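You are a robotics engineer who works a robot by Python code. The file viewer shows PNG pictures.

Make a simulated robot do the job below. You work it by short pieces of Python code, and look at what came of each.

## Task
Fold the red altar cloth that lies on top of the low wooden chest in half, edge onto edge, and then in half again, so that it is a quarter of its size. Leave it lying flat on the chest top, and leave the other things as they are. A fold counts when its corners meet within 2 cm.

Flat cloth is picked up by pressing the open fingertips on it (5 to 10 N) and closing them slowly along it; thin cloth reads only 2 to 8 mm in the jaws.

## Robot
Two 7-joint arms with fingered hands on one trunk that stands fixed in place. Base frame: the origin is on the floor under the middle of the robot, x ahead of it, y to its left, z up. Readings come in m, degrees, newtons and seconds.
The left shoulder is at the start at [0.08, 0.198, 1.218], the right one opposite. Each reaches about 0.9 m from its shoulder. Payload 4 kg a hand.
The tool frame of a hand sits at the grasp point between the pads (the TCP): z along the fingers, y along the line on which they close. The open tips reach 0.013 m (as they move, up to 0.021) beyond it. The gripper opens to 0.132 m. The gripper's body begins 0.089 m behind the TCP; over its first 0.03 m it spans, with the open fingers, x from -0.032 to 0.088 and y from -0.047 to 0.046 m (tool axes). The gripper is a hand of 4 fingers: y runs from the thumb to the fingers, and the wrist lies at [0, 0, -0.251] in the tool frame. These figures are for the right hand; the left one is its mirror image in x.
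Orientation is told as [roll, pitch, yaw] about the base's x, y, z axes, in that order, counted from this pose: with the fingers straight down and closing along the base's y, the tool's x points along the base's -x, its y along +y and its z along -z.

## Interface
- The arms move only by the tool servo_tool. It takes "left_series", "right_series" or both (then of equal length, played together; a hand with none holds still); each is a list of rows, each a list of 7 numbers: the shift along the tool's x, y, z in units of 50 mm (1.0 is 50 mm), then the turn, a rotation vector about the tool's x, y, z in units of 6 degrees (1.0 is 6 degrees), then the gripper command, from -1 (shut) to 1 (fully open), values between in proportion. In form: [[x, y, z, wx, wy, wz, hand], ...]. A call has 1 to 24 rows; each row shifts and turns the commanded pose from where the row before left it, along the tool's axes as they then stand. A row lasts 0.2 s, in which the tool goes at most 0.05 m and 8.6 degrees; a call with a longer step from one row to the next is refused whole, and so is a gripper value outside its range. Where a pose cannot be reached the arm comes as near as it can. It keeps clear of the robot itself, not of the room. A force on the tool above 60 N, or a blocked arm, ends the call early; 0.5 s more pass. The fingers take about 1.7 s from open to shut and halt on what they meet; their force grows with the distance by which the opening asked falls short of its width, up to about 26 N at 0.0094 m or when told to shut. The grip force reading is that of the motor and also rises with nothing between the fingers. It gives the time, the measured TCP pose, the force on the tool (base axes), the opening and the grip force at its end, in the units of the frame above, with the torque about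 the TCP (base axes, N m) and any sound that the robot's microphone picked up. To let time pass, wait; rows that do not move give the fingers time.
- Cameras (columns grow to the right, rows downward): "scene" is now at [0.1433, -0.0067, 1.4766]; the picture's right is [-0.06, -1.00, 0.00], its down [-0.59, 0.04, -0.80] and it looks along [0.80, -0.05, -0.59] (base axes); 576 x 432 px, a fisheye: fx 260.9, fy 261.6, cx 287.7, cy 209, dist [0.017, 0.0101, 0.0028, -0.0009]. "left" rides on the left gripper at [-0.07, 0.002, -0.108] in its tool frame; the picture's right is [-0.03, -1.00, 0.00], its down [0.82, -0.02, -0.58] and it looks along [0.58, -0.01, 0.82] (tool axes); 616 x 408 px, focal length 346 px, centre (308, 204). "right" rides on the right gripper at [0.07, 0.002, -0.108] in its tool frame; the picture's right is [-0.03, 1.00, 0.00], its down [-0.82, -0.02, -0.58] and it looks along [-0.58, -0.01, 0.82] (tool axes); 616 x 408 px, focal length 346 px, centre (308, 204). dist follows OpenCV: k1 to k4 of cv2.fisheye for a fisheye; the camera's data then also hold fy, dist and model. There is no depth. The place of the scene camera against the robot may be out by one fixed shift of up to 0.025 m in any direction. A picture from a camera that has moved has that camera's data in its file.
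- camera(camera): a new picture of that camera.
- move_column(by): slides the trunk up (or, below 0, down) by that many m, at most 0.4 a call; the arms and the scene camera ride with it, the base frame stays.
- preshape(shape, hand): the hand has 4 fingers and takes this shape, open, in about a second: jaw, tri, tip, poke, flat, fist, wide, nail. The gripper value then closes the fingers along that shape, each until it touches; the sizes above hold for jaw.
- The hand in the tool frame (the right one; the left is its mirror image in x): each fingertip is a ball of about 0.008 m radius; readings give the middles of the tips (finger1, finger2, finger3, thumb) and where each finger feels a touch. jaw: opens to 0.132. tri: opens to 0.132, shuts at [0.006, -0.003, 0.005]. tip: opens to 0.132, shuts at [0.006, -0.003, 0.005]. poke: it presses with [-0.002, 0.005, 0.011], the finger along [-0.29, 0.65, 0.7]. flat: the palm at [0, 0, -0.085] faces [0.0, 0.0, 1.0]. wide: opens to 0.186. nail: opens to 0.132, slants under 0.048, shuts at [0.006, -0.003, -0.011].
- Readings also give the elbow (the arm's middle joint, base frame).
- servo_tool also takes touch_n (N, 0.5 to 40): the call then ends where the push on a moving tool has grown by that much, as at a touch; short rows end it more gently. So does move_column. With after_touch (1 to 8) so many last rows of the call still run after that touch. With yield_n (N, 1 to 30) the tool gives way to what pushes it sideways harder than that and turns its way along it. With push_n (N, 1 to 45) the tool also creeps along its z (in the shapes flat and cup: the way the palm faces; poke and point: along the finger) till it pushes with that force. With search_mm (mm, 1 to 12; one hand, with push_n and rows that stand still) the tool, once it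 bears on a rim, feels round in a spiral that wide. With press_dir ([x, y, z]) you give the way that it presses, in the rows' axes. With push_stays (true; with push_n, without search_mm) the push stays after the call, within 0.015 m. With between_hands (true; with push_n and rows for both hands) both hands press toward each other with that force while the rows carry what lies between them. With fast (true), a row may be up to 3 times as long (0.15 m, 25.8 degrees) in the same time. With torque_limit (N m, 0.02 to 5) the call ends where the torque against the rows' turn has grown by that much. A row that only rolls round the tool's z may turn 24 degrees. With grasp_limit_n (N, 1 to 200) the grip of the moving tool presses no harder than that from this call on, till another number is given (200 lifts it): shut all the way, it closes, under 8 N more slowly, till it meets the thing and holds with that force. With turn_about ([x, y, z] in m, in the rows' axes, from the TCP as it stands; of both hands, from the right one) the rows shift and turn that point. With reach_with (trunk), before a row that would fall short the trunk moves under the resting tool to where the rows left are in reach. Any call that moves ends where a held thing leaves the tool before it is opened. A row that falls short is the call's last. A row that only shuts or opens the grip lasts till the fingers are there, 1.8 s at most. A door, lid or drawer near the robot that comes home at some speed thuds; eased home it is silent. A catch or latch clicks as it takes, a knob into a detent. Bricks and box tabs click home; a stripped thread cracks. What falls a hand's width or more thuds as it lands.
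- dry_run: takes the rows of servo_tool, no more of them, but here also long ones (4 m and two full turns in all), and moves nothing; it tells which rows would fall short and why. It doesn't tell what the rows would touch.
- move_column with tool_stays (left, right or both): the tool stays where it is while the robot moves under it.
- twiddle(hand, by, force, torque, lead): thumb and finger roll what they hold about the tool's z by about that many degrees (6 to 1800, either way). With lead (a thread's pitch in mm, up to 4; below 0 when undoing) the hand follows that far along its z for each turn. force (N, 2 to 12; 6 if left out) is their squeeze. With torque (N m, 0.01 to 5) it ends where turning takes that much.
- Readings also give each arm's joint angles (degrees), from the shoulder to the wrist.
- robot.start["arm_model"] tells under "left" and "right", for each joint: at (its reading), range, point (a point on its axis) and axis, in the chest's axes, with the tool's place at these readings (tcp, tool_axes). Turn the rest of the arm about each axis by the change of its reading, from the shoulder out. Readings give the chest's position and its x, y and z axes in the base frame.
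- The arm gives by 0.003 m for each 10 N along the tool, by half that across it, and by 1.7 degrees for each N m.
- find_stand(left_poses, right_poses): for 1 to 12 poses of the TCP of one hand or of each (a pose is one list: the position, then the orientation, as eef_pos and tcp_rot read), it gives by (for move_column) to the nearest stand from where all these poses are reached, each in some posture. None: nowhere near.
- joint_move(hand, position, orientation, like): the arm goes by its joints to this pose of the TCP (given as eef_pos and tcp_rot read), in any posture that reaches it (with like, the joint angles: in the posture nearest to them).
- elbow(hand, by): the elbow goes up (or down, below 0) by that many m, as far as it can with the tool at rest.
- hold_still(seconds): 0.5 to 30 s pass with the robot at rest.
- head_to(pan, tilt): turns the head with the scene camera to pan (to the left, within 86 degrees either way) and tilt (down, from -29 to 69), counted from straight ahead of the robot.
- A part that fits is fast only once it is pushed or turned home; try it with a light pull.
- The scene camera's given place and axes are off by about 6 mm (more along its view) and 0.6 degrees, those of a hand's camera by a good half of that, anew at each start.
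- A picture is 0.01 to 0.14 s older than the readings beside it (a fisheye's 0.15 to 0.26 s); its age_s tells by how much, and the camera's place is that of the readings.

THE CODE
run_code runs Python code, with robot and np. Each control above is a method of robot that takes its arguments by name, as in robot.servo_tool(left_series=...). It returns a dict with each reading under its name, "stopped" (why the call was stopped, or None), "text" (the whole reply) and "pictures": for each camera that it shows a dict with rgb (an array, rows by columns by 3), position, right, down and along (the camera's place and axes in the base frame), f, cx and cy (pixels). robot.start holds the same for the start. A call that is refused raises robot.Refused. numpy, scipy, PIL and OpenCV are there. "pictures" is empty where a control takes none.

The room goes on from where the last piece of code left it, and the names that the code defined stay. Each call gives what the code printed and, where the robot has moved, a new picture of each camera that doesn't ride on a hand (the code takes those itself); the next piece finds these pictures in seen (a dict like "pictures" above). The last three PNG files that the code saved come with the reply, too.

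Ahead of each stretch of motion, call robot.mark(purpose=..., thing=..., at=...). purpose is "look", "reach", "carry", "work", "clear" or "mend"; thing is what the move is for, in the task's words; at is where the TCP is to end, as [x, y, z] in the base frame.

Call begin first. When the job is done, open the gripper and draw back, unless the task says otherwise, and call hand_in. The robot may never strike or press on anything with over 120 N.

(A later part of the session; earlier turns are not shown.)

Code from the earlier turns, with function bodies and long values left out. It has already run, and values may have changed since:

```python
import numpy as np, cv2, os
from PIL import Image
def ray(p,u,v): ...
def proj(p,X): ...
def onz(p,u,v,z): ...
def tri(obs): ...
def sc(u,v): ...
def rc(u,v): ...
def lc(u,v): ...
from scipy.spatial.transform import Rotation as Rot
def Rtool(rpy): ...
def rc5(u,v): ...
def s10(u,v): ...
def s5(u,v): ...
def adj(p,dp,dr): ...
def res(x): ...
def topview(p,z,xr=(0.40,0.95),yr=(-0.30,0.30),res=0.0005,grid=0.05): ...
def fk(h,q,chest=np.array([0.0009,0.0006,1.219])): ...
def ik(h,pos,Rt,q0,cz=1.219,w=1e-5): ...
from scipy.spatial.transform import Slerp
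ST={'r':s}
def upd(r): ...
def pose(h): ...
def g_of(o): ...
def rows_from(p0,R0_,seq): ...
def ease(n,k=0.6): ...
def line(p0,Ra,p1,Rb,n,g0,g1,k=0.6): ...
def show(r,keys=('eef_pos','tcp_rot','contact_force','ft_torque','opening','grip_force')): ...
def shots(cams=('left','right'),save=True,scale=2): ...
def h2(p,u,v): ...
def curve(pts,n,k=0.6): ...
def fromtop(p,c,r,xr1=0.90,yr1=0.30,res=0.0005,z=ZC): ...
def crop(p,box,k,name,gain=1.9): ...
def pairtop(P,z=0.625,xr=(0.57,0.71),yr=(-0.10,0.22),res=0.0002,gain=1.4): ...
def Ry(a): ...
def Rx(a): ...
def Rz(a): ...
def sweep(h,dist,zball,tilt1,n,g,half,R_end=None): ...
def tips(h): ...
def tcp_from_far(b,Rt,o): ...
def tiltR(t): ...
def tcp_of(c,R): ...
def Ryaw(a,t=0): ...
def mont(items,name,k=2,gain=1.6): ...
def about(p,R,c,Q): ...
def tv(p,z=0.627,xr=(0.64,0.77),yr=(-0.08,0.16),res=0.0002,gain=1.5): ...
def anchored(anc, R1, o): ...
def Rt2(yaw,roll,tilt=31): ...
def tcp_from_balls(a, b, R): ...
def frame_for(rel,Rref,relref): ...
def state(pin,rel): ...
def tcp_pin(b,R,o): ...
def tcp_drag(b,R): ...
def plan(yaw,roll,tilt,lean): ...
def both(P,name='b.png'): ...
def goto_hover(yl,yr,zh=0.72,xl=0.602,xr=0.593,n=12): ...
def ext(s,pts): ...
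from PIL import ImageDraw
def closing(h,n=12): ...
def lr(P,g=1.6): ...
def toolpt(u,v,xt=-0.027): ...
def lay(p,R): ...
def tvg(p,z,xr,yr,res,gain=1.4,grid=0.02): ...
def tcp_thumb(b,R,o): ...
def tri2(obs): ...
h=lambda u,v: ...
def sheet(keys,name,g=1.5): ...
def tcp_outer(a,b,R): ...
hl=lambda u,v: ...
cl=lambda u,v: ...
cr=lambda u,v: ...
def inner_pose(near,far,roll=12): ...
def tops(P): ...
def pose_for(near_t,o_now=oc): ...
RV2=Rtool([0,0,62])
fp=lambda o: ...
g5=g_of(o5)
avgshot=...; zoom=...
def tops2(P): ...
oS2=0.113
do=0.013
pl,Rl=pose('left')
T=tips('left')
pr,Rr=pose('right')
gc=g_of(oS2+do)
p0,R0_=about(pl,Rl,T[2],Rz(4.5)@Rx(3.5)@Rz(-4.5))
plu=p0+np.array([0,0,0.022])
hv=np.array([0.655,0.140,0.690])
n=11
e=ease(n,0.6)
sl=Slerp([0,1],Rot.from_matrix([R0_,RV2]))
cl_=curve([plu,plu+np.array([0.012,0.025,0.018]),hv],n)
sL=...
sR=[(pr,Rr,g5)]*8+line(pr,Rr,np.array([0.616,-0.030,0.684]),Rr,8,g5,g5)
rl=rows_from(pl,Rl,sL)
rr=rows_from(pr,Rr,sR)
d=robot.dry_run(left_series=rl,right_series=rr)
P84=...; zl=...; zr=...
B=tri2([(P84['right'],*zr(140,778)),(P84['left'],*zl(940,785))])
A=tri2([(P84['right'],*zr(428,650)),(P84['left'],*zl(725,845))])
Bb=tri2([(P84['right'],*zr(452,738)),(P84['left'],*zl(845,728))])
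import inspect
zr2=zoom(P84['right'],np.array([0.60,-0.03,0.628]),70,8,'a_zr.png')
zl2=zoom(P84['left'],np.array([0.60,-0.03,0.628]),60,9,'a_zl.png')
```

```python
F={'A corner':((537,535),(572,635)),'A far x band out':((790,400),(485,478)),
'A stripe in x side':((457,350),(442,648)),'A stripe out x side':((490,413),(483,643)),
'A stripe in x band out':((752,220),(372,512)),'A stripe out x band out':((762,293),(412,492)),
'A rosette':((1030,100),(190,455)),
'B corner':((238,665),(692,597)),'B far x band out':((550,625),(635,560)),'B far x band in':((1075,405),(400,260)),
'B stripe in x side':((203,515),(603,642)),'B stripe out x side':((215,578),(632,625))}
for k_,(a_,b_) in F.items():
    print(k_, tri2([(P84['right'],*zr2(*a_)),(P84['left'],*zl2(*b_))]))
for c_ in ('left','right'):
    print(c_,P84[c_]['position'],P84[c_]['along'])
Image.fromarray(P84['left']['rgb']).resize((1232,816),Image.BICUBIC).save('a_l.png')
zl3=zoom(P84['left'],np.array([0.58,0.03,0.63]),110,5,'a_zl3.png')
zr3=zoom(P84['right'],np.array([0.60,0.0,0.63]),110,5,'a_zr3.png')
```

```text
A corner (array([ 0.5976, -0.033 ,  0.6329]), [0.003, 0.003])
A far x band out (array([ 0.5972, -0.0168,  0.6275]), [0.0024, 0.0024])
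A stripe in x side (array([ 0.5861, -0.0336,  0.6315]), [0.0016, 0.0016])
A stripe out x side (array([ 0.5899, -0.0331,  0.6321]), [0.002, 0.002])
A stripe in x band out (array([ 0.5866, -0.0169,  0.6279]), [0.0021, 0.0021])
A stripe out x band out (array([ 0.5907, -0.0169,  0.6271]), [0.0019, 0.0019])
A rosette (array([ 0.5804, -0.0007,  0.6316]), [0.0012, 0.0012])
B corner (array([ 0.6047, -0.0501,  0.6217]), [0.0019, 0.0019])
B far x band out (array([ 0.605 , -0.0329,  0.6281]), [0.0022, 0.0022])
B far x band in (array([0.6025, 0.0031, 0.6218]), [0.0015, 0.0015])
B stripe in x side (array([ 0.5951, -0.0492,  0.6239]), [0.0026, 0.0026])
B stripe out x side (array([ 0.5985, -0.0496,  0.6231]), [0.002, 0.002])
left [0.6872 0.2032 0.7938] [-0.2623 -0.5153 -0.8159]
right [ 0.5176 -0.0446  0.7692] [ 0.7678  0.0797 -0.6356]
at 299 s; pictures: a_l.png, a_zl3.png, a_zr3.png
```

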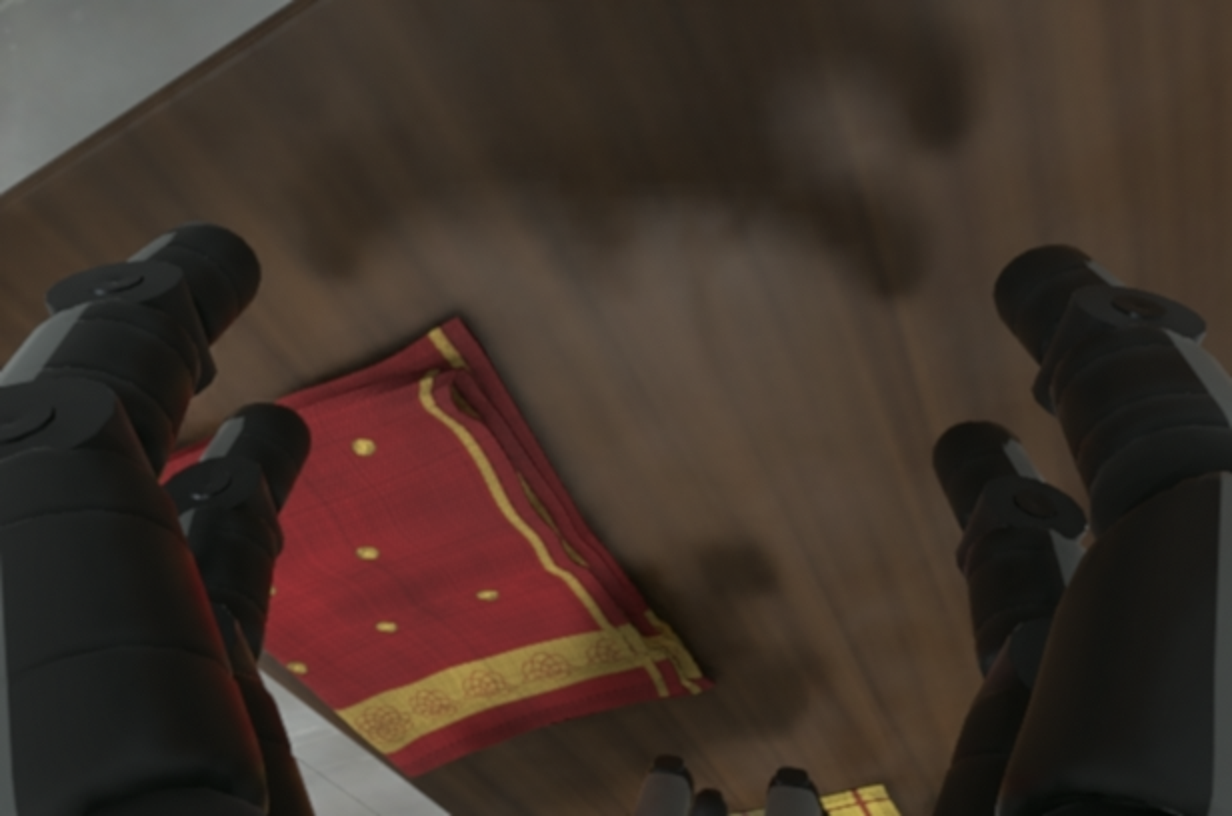

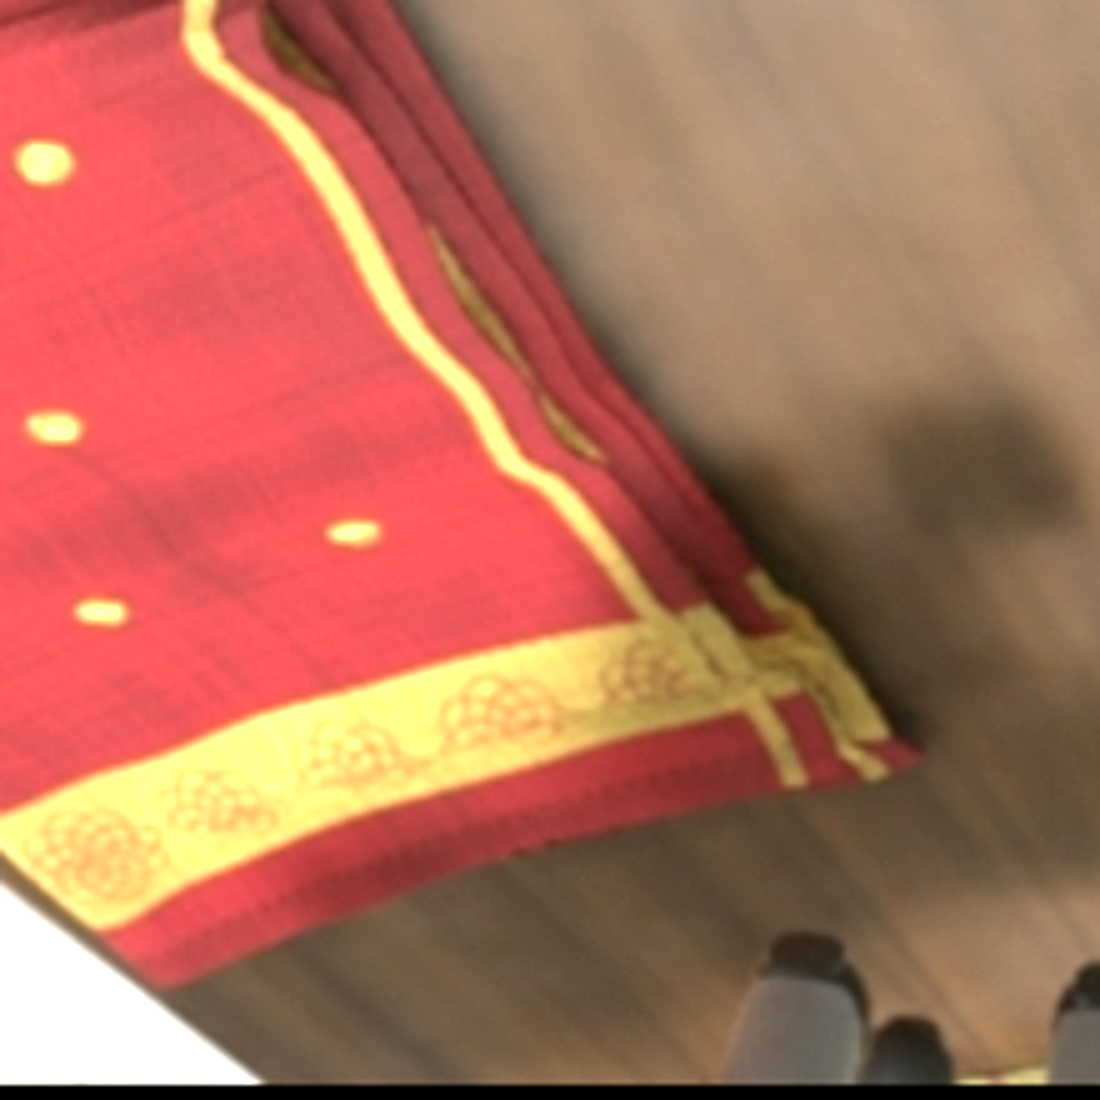

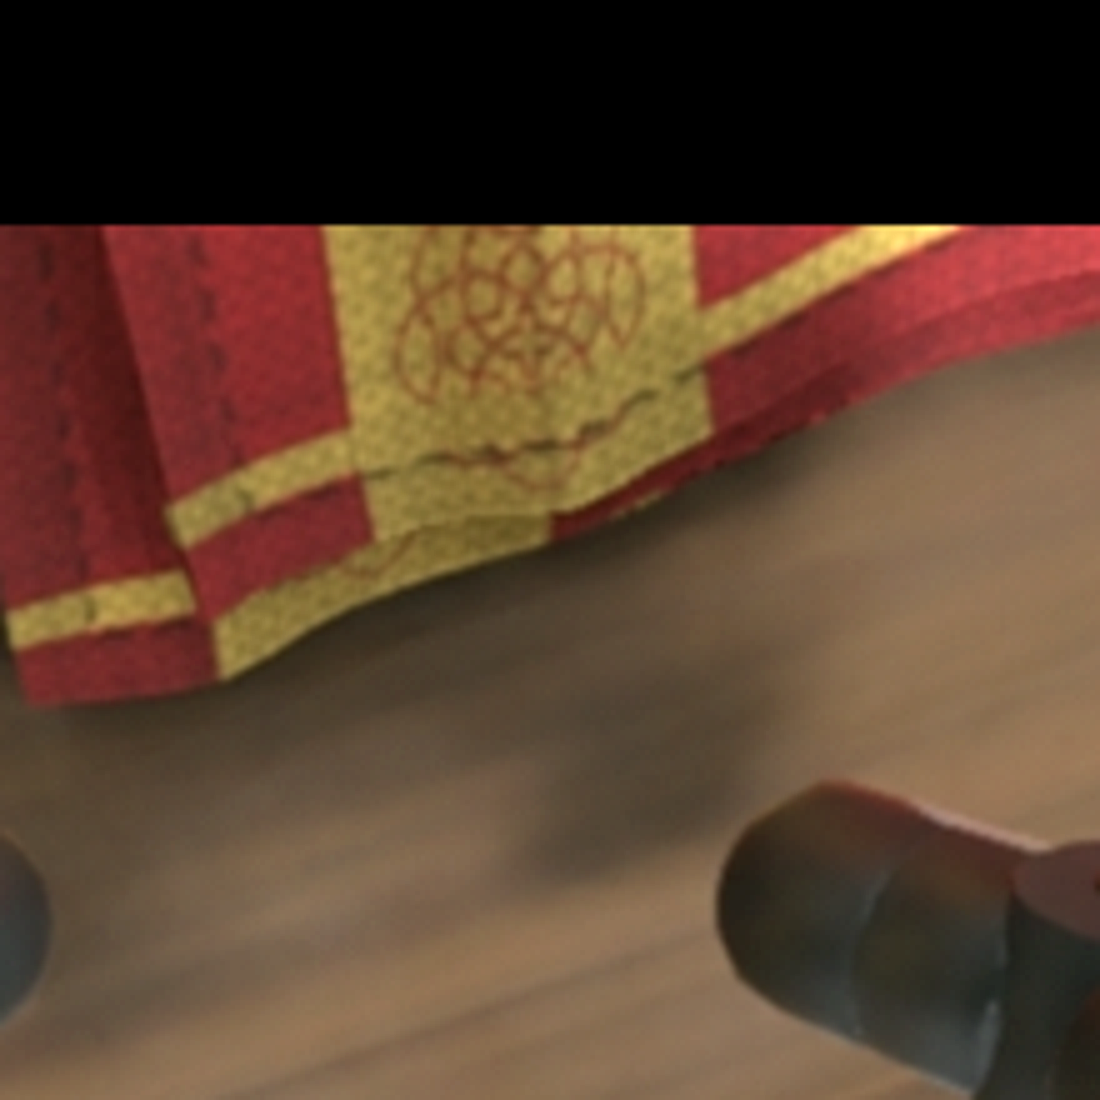

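```python
import inspect, dis
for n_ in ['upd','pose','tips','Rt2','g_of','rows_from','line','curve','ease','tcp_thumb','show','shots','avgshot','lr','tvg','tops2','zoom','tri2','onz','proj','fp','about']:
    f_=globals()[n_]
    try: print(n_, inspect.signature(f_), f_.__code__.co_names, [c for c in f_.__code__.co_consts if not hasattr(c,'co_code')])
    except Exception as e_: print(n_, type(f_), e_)
print(pose('right')); print(tips('right'))
for o_ in (0.0,0.005,0.01,0.02,0.03,0.045):
    print(o_, g_of(o_), tcp_thumb(np.zeros(3),Rtool([0,0,0]),o_))
print(Rt2(0,0,13))
print(ST['right'] if 'right' in ST else ST.keys())
```

```text
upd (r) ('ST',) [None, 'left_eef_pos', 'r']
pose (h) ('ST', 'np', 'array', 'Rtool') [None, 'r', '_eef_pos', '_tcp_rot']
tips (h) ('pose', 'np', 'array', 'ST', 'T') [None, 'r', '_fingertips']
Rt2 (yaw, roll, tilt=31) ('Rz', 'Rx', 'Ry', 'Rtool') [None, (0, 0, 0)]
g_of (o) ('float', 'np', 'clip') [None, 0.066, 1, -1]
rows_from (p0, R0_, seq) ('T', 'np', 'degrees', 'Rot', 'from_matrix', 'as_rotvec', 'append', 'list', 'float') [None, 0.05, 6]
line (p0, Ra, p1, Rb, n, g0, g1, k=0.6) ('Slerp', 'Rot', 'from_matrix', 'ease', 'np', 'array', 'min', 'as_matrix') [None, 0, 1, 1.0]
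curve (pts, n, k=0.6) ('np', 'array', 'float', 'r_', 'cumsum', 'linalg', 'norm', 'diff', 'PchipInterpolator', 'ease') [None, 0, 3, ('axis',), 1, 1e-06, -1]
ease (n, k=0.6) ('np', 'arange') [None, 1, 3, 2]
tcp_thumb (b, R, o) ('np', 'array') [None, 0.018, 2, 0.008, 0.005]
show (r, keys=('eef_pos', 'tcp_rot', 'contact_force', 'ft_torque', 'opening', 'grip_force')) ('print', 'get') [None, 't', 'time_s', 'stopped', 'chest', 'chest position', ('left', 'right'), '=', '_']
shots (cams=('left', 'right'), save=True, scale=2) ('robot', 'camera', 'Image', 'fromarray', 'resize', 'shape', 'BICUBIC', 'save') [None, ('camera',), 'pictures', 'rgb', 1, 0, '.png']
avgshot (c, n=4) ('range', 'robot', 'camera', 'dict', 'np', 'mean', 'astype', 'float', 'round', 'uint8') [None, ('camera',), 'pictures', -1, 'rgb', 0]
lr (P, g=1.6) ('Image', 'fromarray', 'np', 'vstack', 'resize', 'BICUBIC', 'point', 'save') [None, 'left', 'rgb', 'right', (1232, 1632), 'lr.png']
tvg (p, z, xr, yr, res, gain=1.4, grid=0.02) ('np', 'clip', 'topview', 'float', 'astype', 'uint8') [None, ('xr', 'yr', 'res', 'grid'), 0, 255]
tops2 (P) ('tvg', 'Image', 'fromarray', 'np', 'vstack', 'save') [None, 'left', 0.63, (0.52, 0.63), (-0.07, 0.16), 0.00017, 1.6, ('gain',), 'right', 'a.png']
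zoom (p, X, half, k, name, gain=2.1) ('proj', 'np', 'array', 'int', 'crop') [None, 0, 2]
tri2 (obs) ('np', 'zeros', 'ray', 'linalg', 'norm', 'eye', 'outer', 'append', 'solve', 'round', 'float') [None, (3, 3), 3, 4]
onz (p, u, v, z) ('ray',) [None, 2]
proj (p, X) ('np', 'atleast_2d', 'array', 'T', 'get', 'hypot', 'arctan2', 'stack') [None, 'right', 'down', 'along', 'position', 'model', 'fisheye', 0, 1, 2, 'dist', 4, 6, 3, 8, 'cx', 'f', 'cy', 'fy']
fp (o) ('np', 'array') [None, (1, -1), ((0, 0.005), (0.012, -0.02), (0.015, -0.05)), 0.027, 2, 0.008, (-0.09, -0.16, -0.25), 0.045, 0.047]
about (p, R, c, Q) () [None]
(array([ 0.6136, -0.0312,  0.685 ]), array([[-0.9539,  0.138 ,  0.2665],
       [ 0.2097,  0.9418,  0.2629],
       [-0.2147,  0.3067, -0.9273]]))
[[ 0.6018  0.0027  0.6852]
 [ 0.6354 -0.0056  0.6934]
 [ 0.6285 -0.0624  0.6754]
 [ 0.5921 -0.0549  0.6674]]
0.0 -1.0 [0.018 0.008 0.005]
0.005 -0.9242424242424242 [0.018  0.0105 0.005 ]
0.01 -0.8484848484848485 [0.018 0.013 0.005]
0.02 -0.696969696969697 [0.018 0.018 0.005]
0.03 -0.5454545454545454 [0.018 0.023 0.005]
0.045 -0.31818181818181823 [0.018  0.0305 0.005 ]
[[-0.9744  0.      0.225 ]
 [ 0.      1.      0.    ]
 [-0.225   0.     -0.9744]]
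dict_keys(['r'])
at 299 s; pictures: none, as the robot has not moved
```

```python
RC=Rt2(1,0,13); oC=0.030; gC=g_of(oC)
pC=tcp_thumb(np.array([0.592,-0.0385,0.645]),RC,oC)
robot.mark(purpose='reach',thing='corner of the folded red altar cloth',at=[float(v) for v in pC-np.array([0,0,0.014])])
p_,R_=pose('right')
seq=line(p_,R_,pC,RC,6,g5,gC)
rows=rows_from(p_,R_,seq)
print(np.round(rows,2))
r=robot.servo_tool(right_series=rows); upd(r); show(r)
print(tips('right'))
P85={c_:avgshot(c_,4) for c_ in ('left','right')}
def markballs(P,X,half,k,name,gain=2.1):
    zz=zoom(P,X,half,k,name,gain)
    im_=Image.open(name); d_=ImageDraw.Draw(im_)
    u0,v0=zz(0,0); u1,v1=zz(100,100); sc_=100/(u1-u0)
    for b_ in tips('right'):
        for zc,col in ((b_[2],(0,255,0)),(0.626,(0,255,255))):
            uv_=np.ravel(proj(P,np.array([b_[0],b_[1],zc])))
            x_,y_=(uv_[0]-u0)*sc_,(uv_[1]-v0)*sc_
            d_.ellipse([x_-4,y_-4,x_+4,y_+4],fill=col)
    im_.save(name); return zz
zr=markballs(P85['right'],np.array([0.595,-0.018,0.632]),120,5,'a_zr.png')
zl=markballs(P85['left'],np.array([0.595,-0.018,0.632]),70,8,'a_zl.png')
```

```text
[[ 0.03  0.01  0.07  0.28  0.03 -0.24 -0.34]
 [ 0.05  0.02  0.11  0.45  0.04 -0.39 -0.38]
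 [ 0.06  0.03  0.13  0.54  0.05 -0.46 -0.43]
 [ 0.06  0.04  0.13  0.54  0.05 -0.46 -0.48]
 [ 0.05  0.05  0.11  0.45  0.04 -0.39 -0.52]
 [ 0.03  0.03  0.07  0.28  0.03 -0.24 -0.55]]
t 300.5 stopped None chest [0.0036, 0.0012, 1.1061]
left eef_pos=[0.6549, 0.1416, 0.6873] tcp_rot=[0.4, 0.1, 62.1] contact_force=[-0.3, 0.2, 0.0] ft_torque=[0.03, 0.01, -0.03] opening=0.1256 grip_force=0.0
right eef_pos=[0.6087, -0.0129, 0.6534] tcp_rot=[0.2, -13.1, 1.1] contact_force=[0.3, -0.5, 0.7] ft_torque=[-0.01, -0.01, -0.03] opening=0.03 grip_force=0.1
[[ 0.5917  0.0087  0.6436]
 [ 0.6274  0.0096  0.6529]
 [ 0.6286 -0.0345  0.6524]
 [ 0.5917 -0.0353  0.6443]]
at 300 s; pictures: scene, a_zr.png, a_zl.png
```

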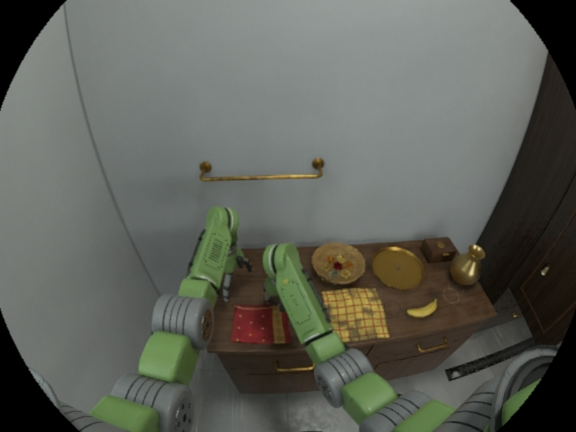

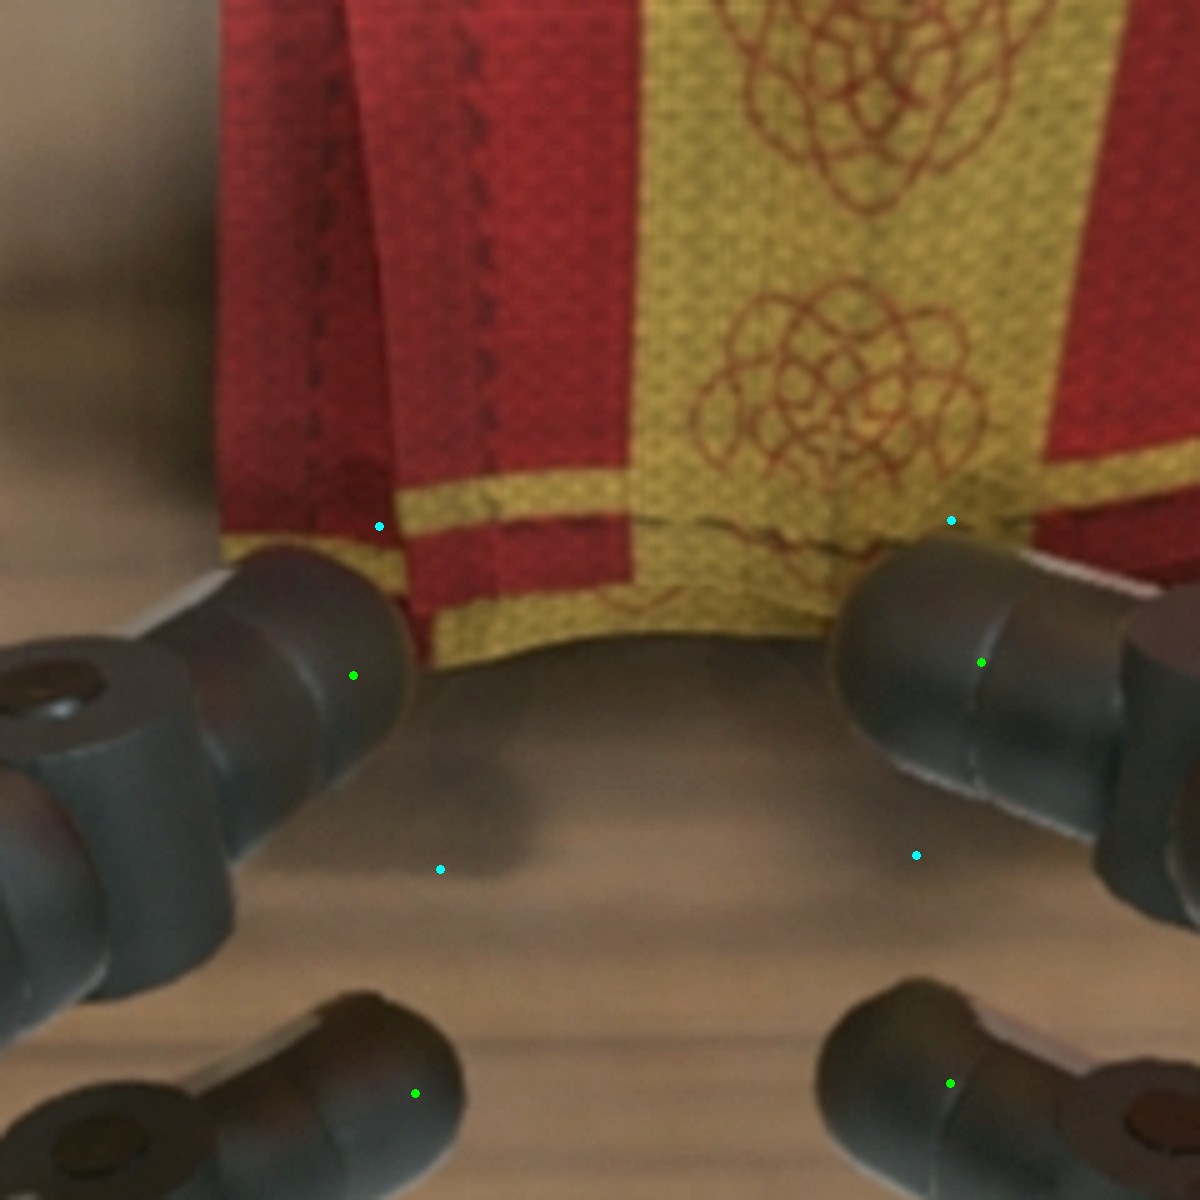

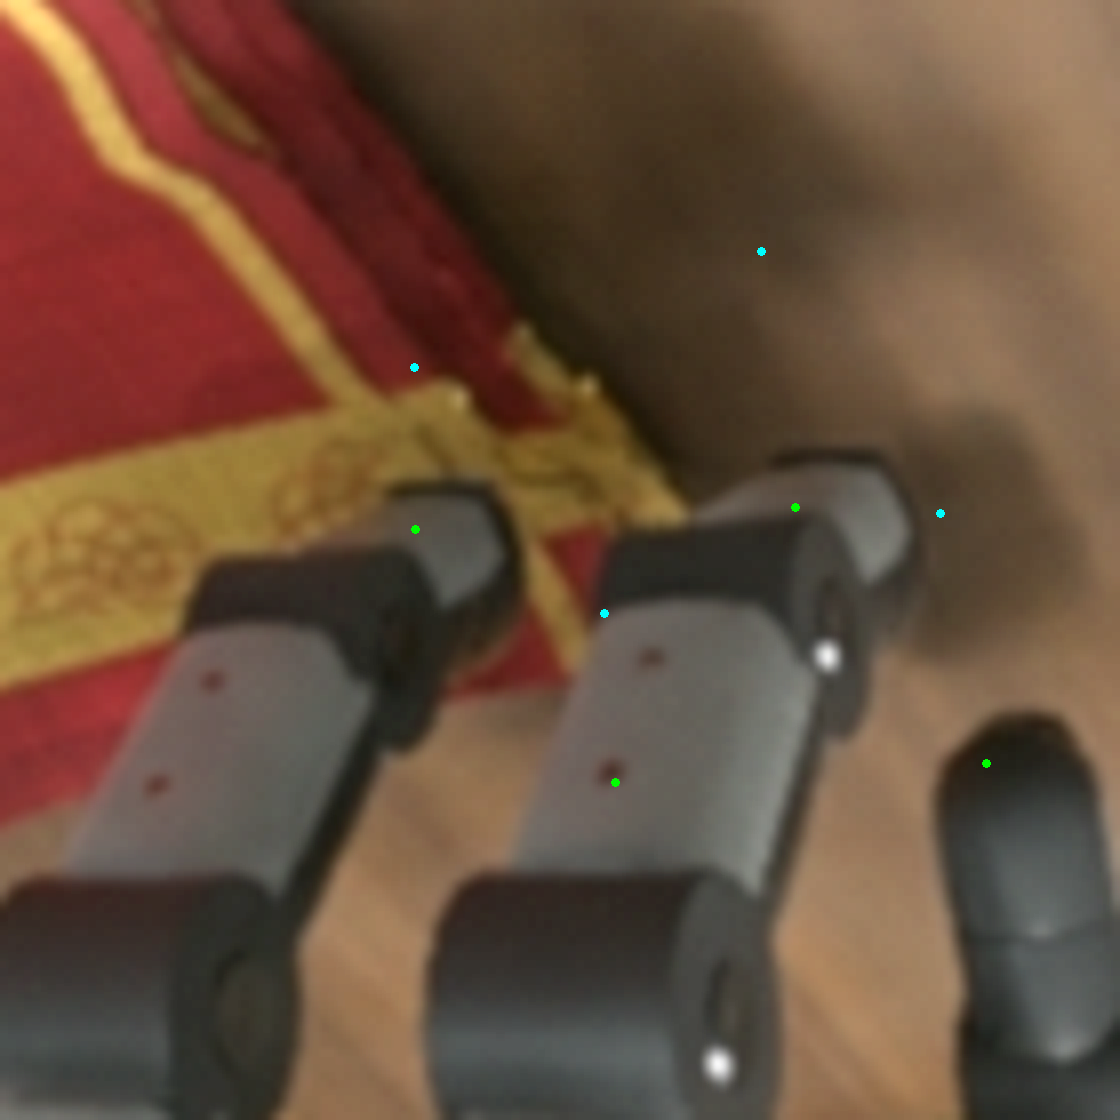

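```python
p_,R_=pose('right')
pD=p_+np.array([0,0.001,-0.0128])
robot.mark(purpose='work',thing='corner of the folded red altar cloth',at=[float(v) for v in pD+np.array([0,0.009,-0.002])])
r=robot.servo_tool(right_series=rows_from(p_,R_,line(p_,R_,pD,R_,4,gC,gC))); upd(r); show(r); print(tips('right'))
dn=list(R_.T@np.array([0,0,-1.0]))
oE=0.012; gE=g_of(oE)
seq=[(pD,R_,gC)]*3+line(pD,R_,pD+np.array([0,(oC-oE)/2,0]),R_,9,gC,gE,k=0.3)
r=robot.servo_tool(right_series=rows_from(pD,R_,seq),push_n=6,press_dir=[float(v) for v in dn]); upd(r); show(r); print(tips('right'))
P86={c_:avgshot(c_,4) for c_ in ('left','right')}
zr=zoom(P86['right'],np.array([0.592,-0.008,0.632]),120,5,'a_zr.png')
zl=zoom(P86['left'],np.array([0.58,0.0,0.632]),110,5,'a_zl.png')
```

```text
t 301.6 stopped None chest [0.0036, 0.0012, 1.1061]
left eef_pos=[0.655, 0.1415, 0.6873] tcp_rot=[0.4, 0.1, 62.1] contact_force=[-0.2, -0.3, -0.3] ft_torque=[0.03, -0.05, -0.01] opening=0.1256 grip_force=0.1
right eef_pos=[0.6099, -0.0119, 0.6416] tcp_rot=[0.2, -13.0, 1.1] contact_force=[0.5, -0.5, 1.8] ft_torque=[0.05, 0.05, 0.03] opening=0.0296 grip_force=0.0
[[ 0.5929  0.0097  0.6318]
 [ 0.6286  0.0106  0.6411]
 [ 0.629  -0.0343  0.6406]
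 [ 0.5929 -0.0353  0.6327]]
t 304.9 stopped None chest [0.0023, -0.0002, 1.1074]
left eef_pos=[0.6546, 0.1413, 0.6876] tcp_rot=[0.4, 0.1, 62.1] contact_force=[-0.7, 0.2, -0.5] ft_torque=[-0.02, 0.0, 0.02] opening=0.1256 grip_force=0.0
right eef_pos=[0.6079, -0.0026, 0.638] tcp_rot=[0.3, -13.0, 1.1] contact_force=[-1.0, -1.7, 8.0] ft_torque=[-0.01, 0.14, 0.01] opening=0.0101 grip_force=2.2
[[ 0.5912  0.0053  0.6315]
 [ 0.6259  0.0036  0.6389]
 [ 0.6263 -0.0088  0.6394]
 [ 0.5908 -0.0134  0.6292]]
at 305 s; pictures: scene, a_zr.png, a_zl.png
```

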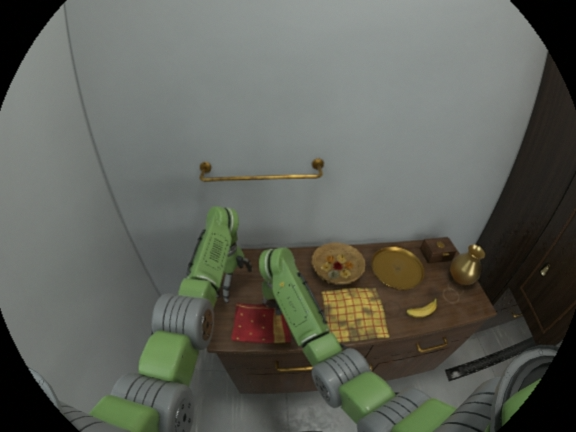

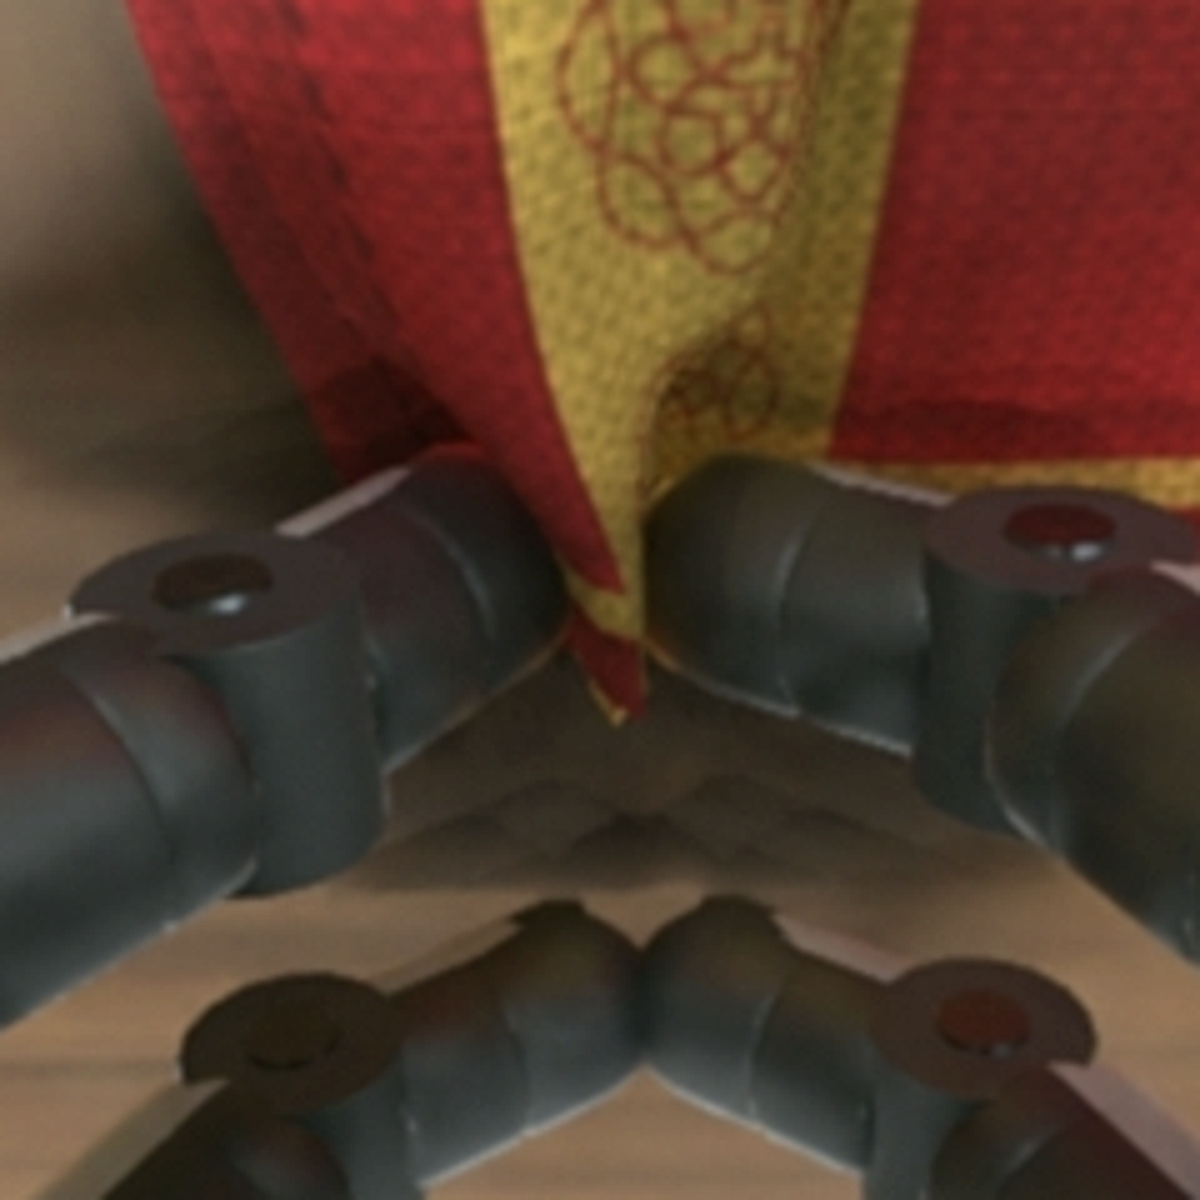

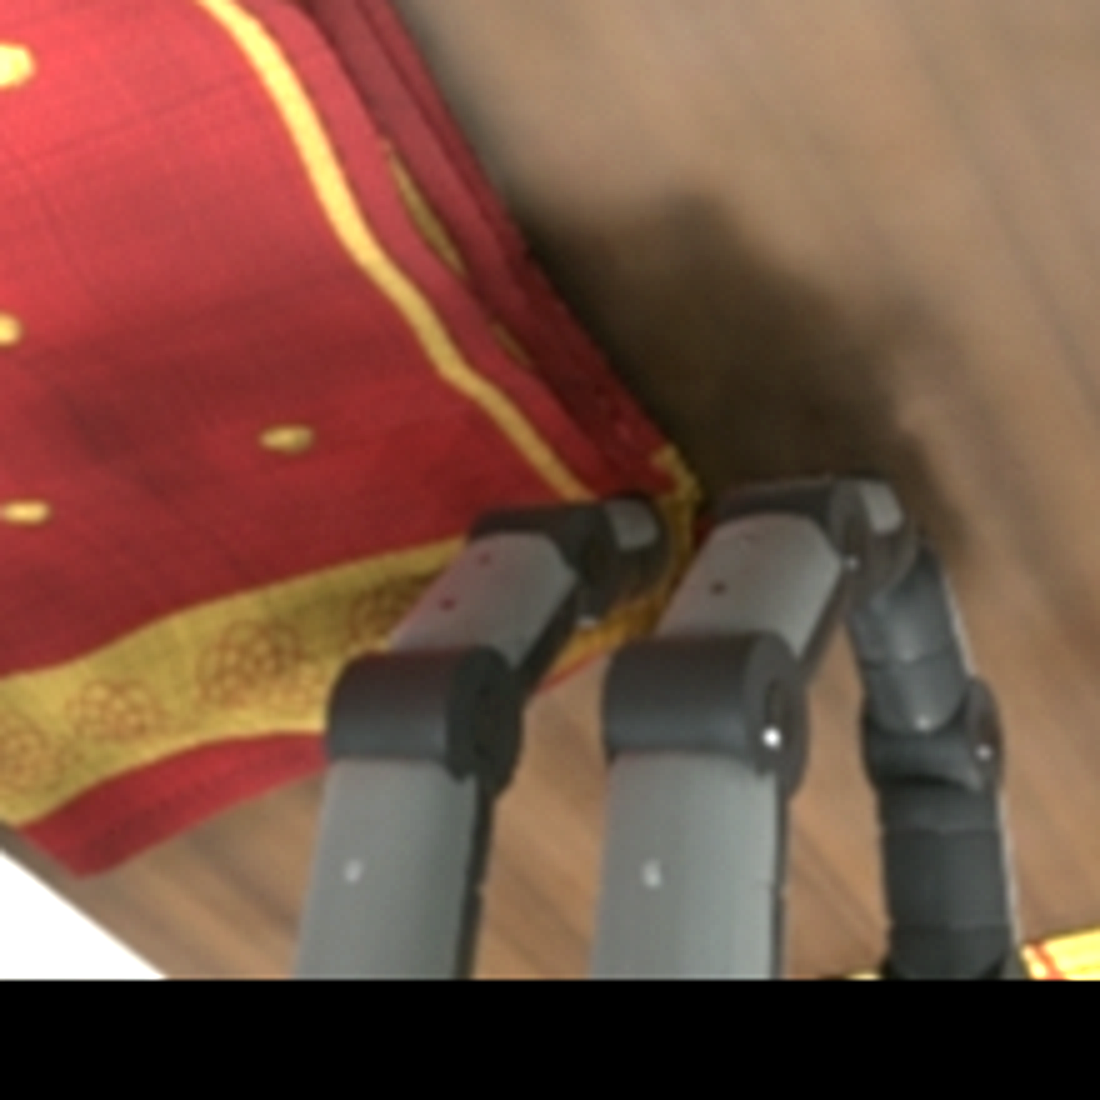

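```python
p_,R_=pose('right')
pE=p_+np.array([0,-0.0145,0])
robot.mark(purpose='work',thing='corner of the folded red altar cloth',at=[float(v) for v in pE])
oF=0.031; gF=g_of(oF)
seq=line(p_,R_,pE,R_,10,gE,gF,k=0.3)
r=robot.servo_tool(right_series=rows_from(p_,R_,seq),push_n=5,press_dir=[float(v) for v in dn]); upd(r); show(r); print(tips('right'))
P87={c_:avgshot(c_,4) for c_ in ('left','right')}
zr=zoom(P87['right'],np.array([0.592,-0.018,0.632]),120,5,'a_zr.png')
zl=zoom(P87['left'],np.array([0.58,0.0,0.632]),110,5,'a_zl.png')
```

```text
t 307.4 stopped None chest [0.0026, -0.0002, 1.1073]
left eef_pos=[0.6547, 0.1415, 0.6876] tcp_rot=[0.4, 0.1, 62.1] contact_force=[-0.2, -0.3, 0.2] ft_torque=[0.0, -0.03, 0.0] opening=0.1256 grip_force=0.1
right eef_pos=[0.6094, -0.0166, 0.6414] tcp_rot=[0.3, -13.0, 1.2] contact_force=[-1.0, -1.4, 5.5] ft_torque=[0.15, 0.08, 0.04] opening=0.031 grip_force=0.0
[[ 0.5925  0.0112  0.6322]
 [ 0.6277  0.0079  0.6413]
 [ 0.6289 -0.0402  0.641 ]
 [ 0.5923 -0.0402  0.6324]]
at 307 s; pictures: scene, a_zr.png, a_zl.png
```

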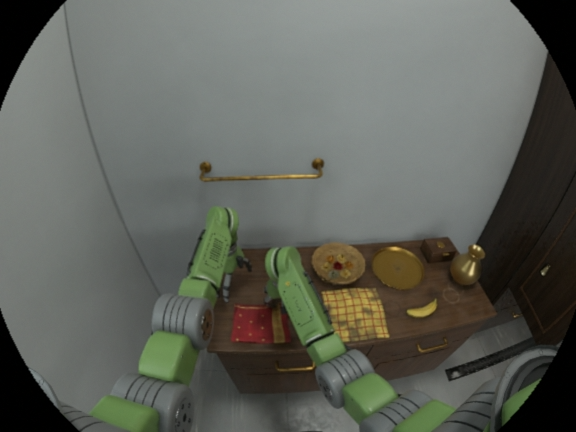

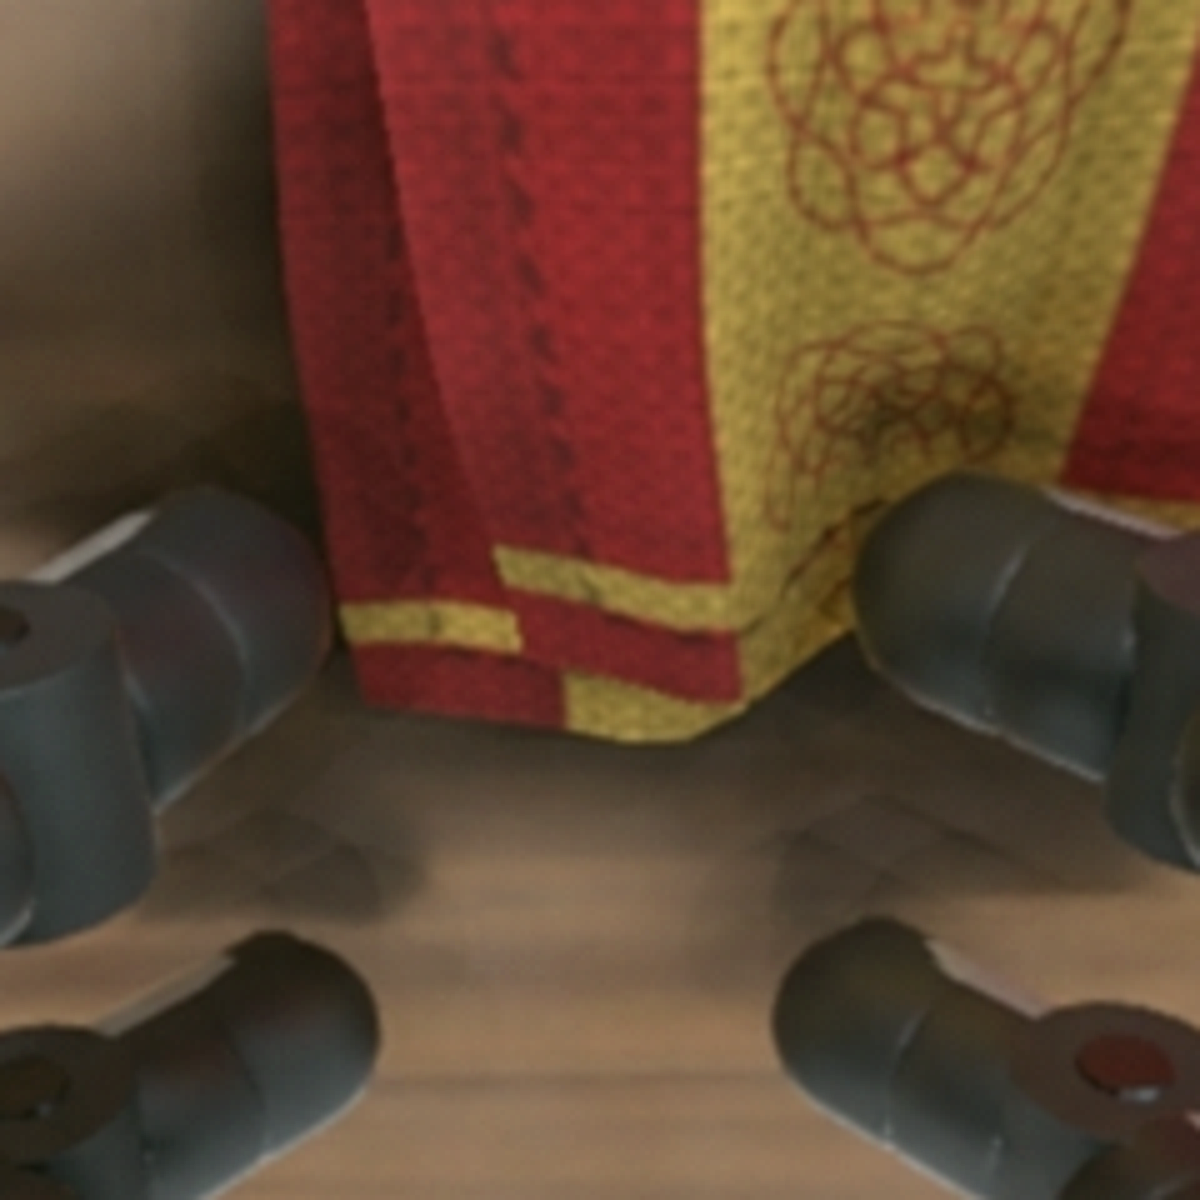

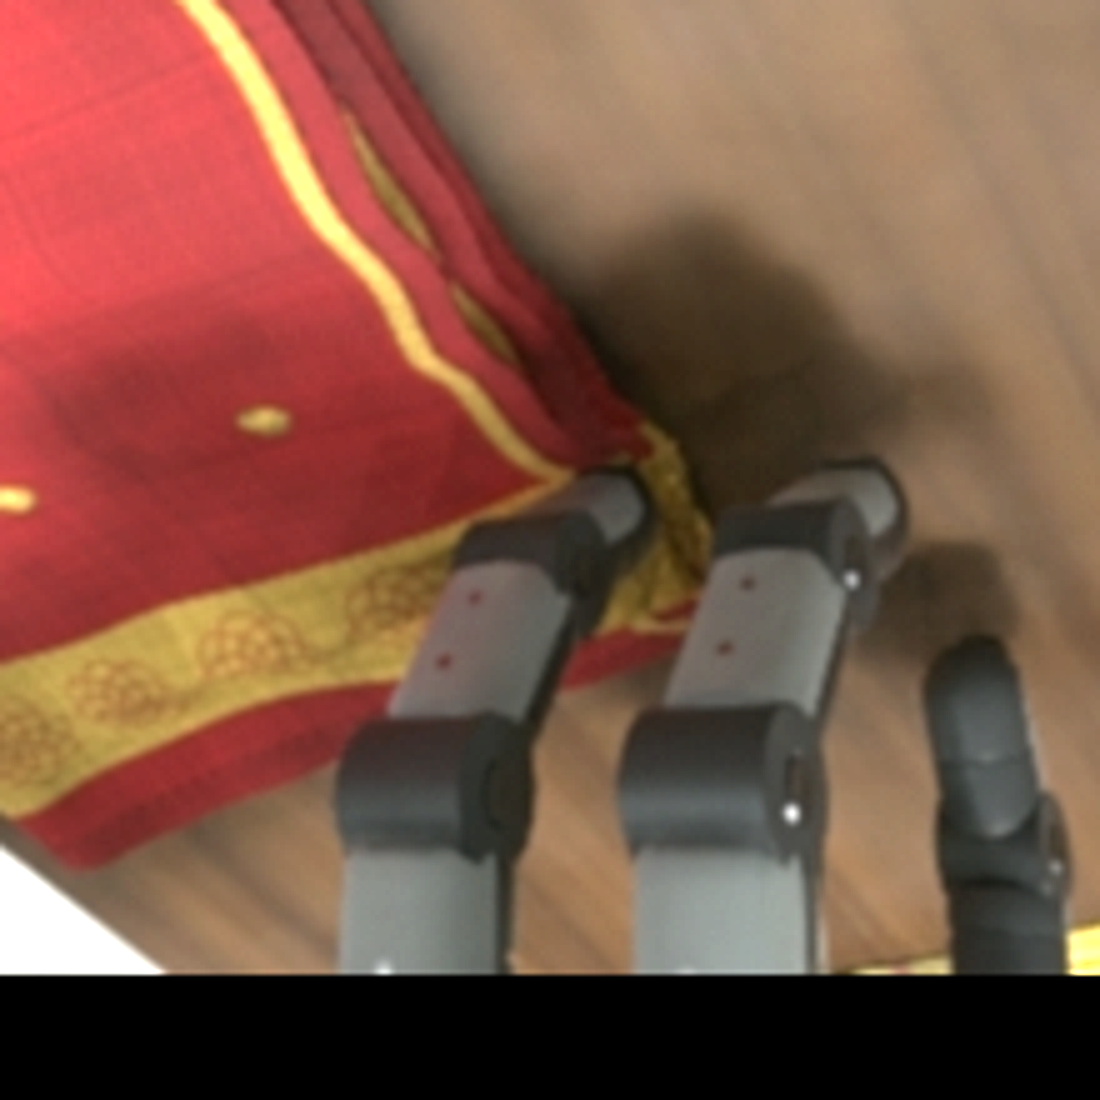

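```python
p_,R_=pose('right')
pH=p_+np.array([-0.004,-0.006,0.042])
robot.mark(purpose='clear',thing='corner of the folded red altar cloth',at=[float(v) for v in pH])
seq=[(q_,R_,gF) for q_ in curve([p_,p_+np.array([0,0,0.012]),pH],6)]
r=robot.servo_tool(right_series=rows_from(p_,R_,seq)); upd(r); show(r); print(tips('right'))
P88={c_:avgshot(c_,4) for c_ in ('left','right')}
lr(P88)
zr=zoom(P88['right'],np.array([0.595,-0.015,0.63]),90,6,'a_zr.png')
zl=zoom(P88['left'],np.array([0.595,-0.015,0.63]),60,9,'a_zl.png')
```

```text
t 308.9 stopped None chest [0.0041, 0.0004, 1.1055]
left eef_pos=[0.655, 0.1415, 0.6873] tcp_rot=[0.4, 0.1, 62.0] contact_force=[0.5, 0.9, 0.8] ft_torque=[-0.02, 0.01, -0.03] opening=0.1256 grip_force=0.0
right eef_pos=[0.6045, -0.0233, 0.6793] tcp_rot=[0.0, -12.9, 1.3] contact_force=[0.6, 0.1, 0.2] ft_torque=[-0.01, 0.02, 0.02] opening=0.0303 grip_force=0.1
[[ 0.587   0.0005  0.6706]
 [ 0.6228  0.0012  0.679 ]
 [ 0.624  -0.0469  0.679 ]
 [ 0.5874 -0.047   0.6704]]
at 309 s; pictures: scene, lr.png, a_zr.png, a_zl.png
```

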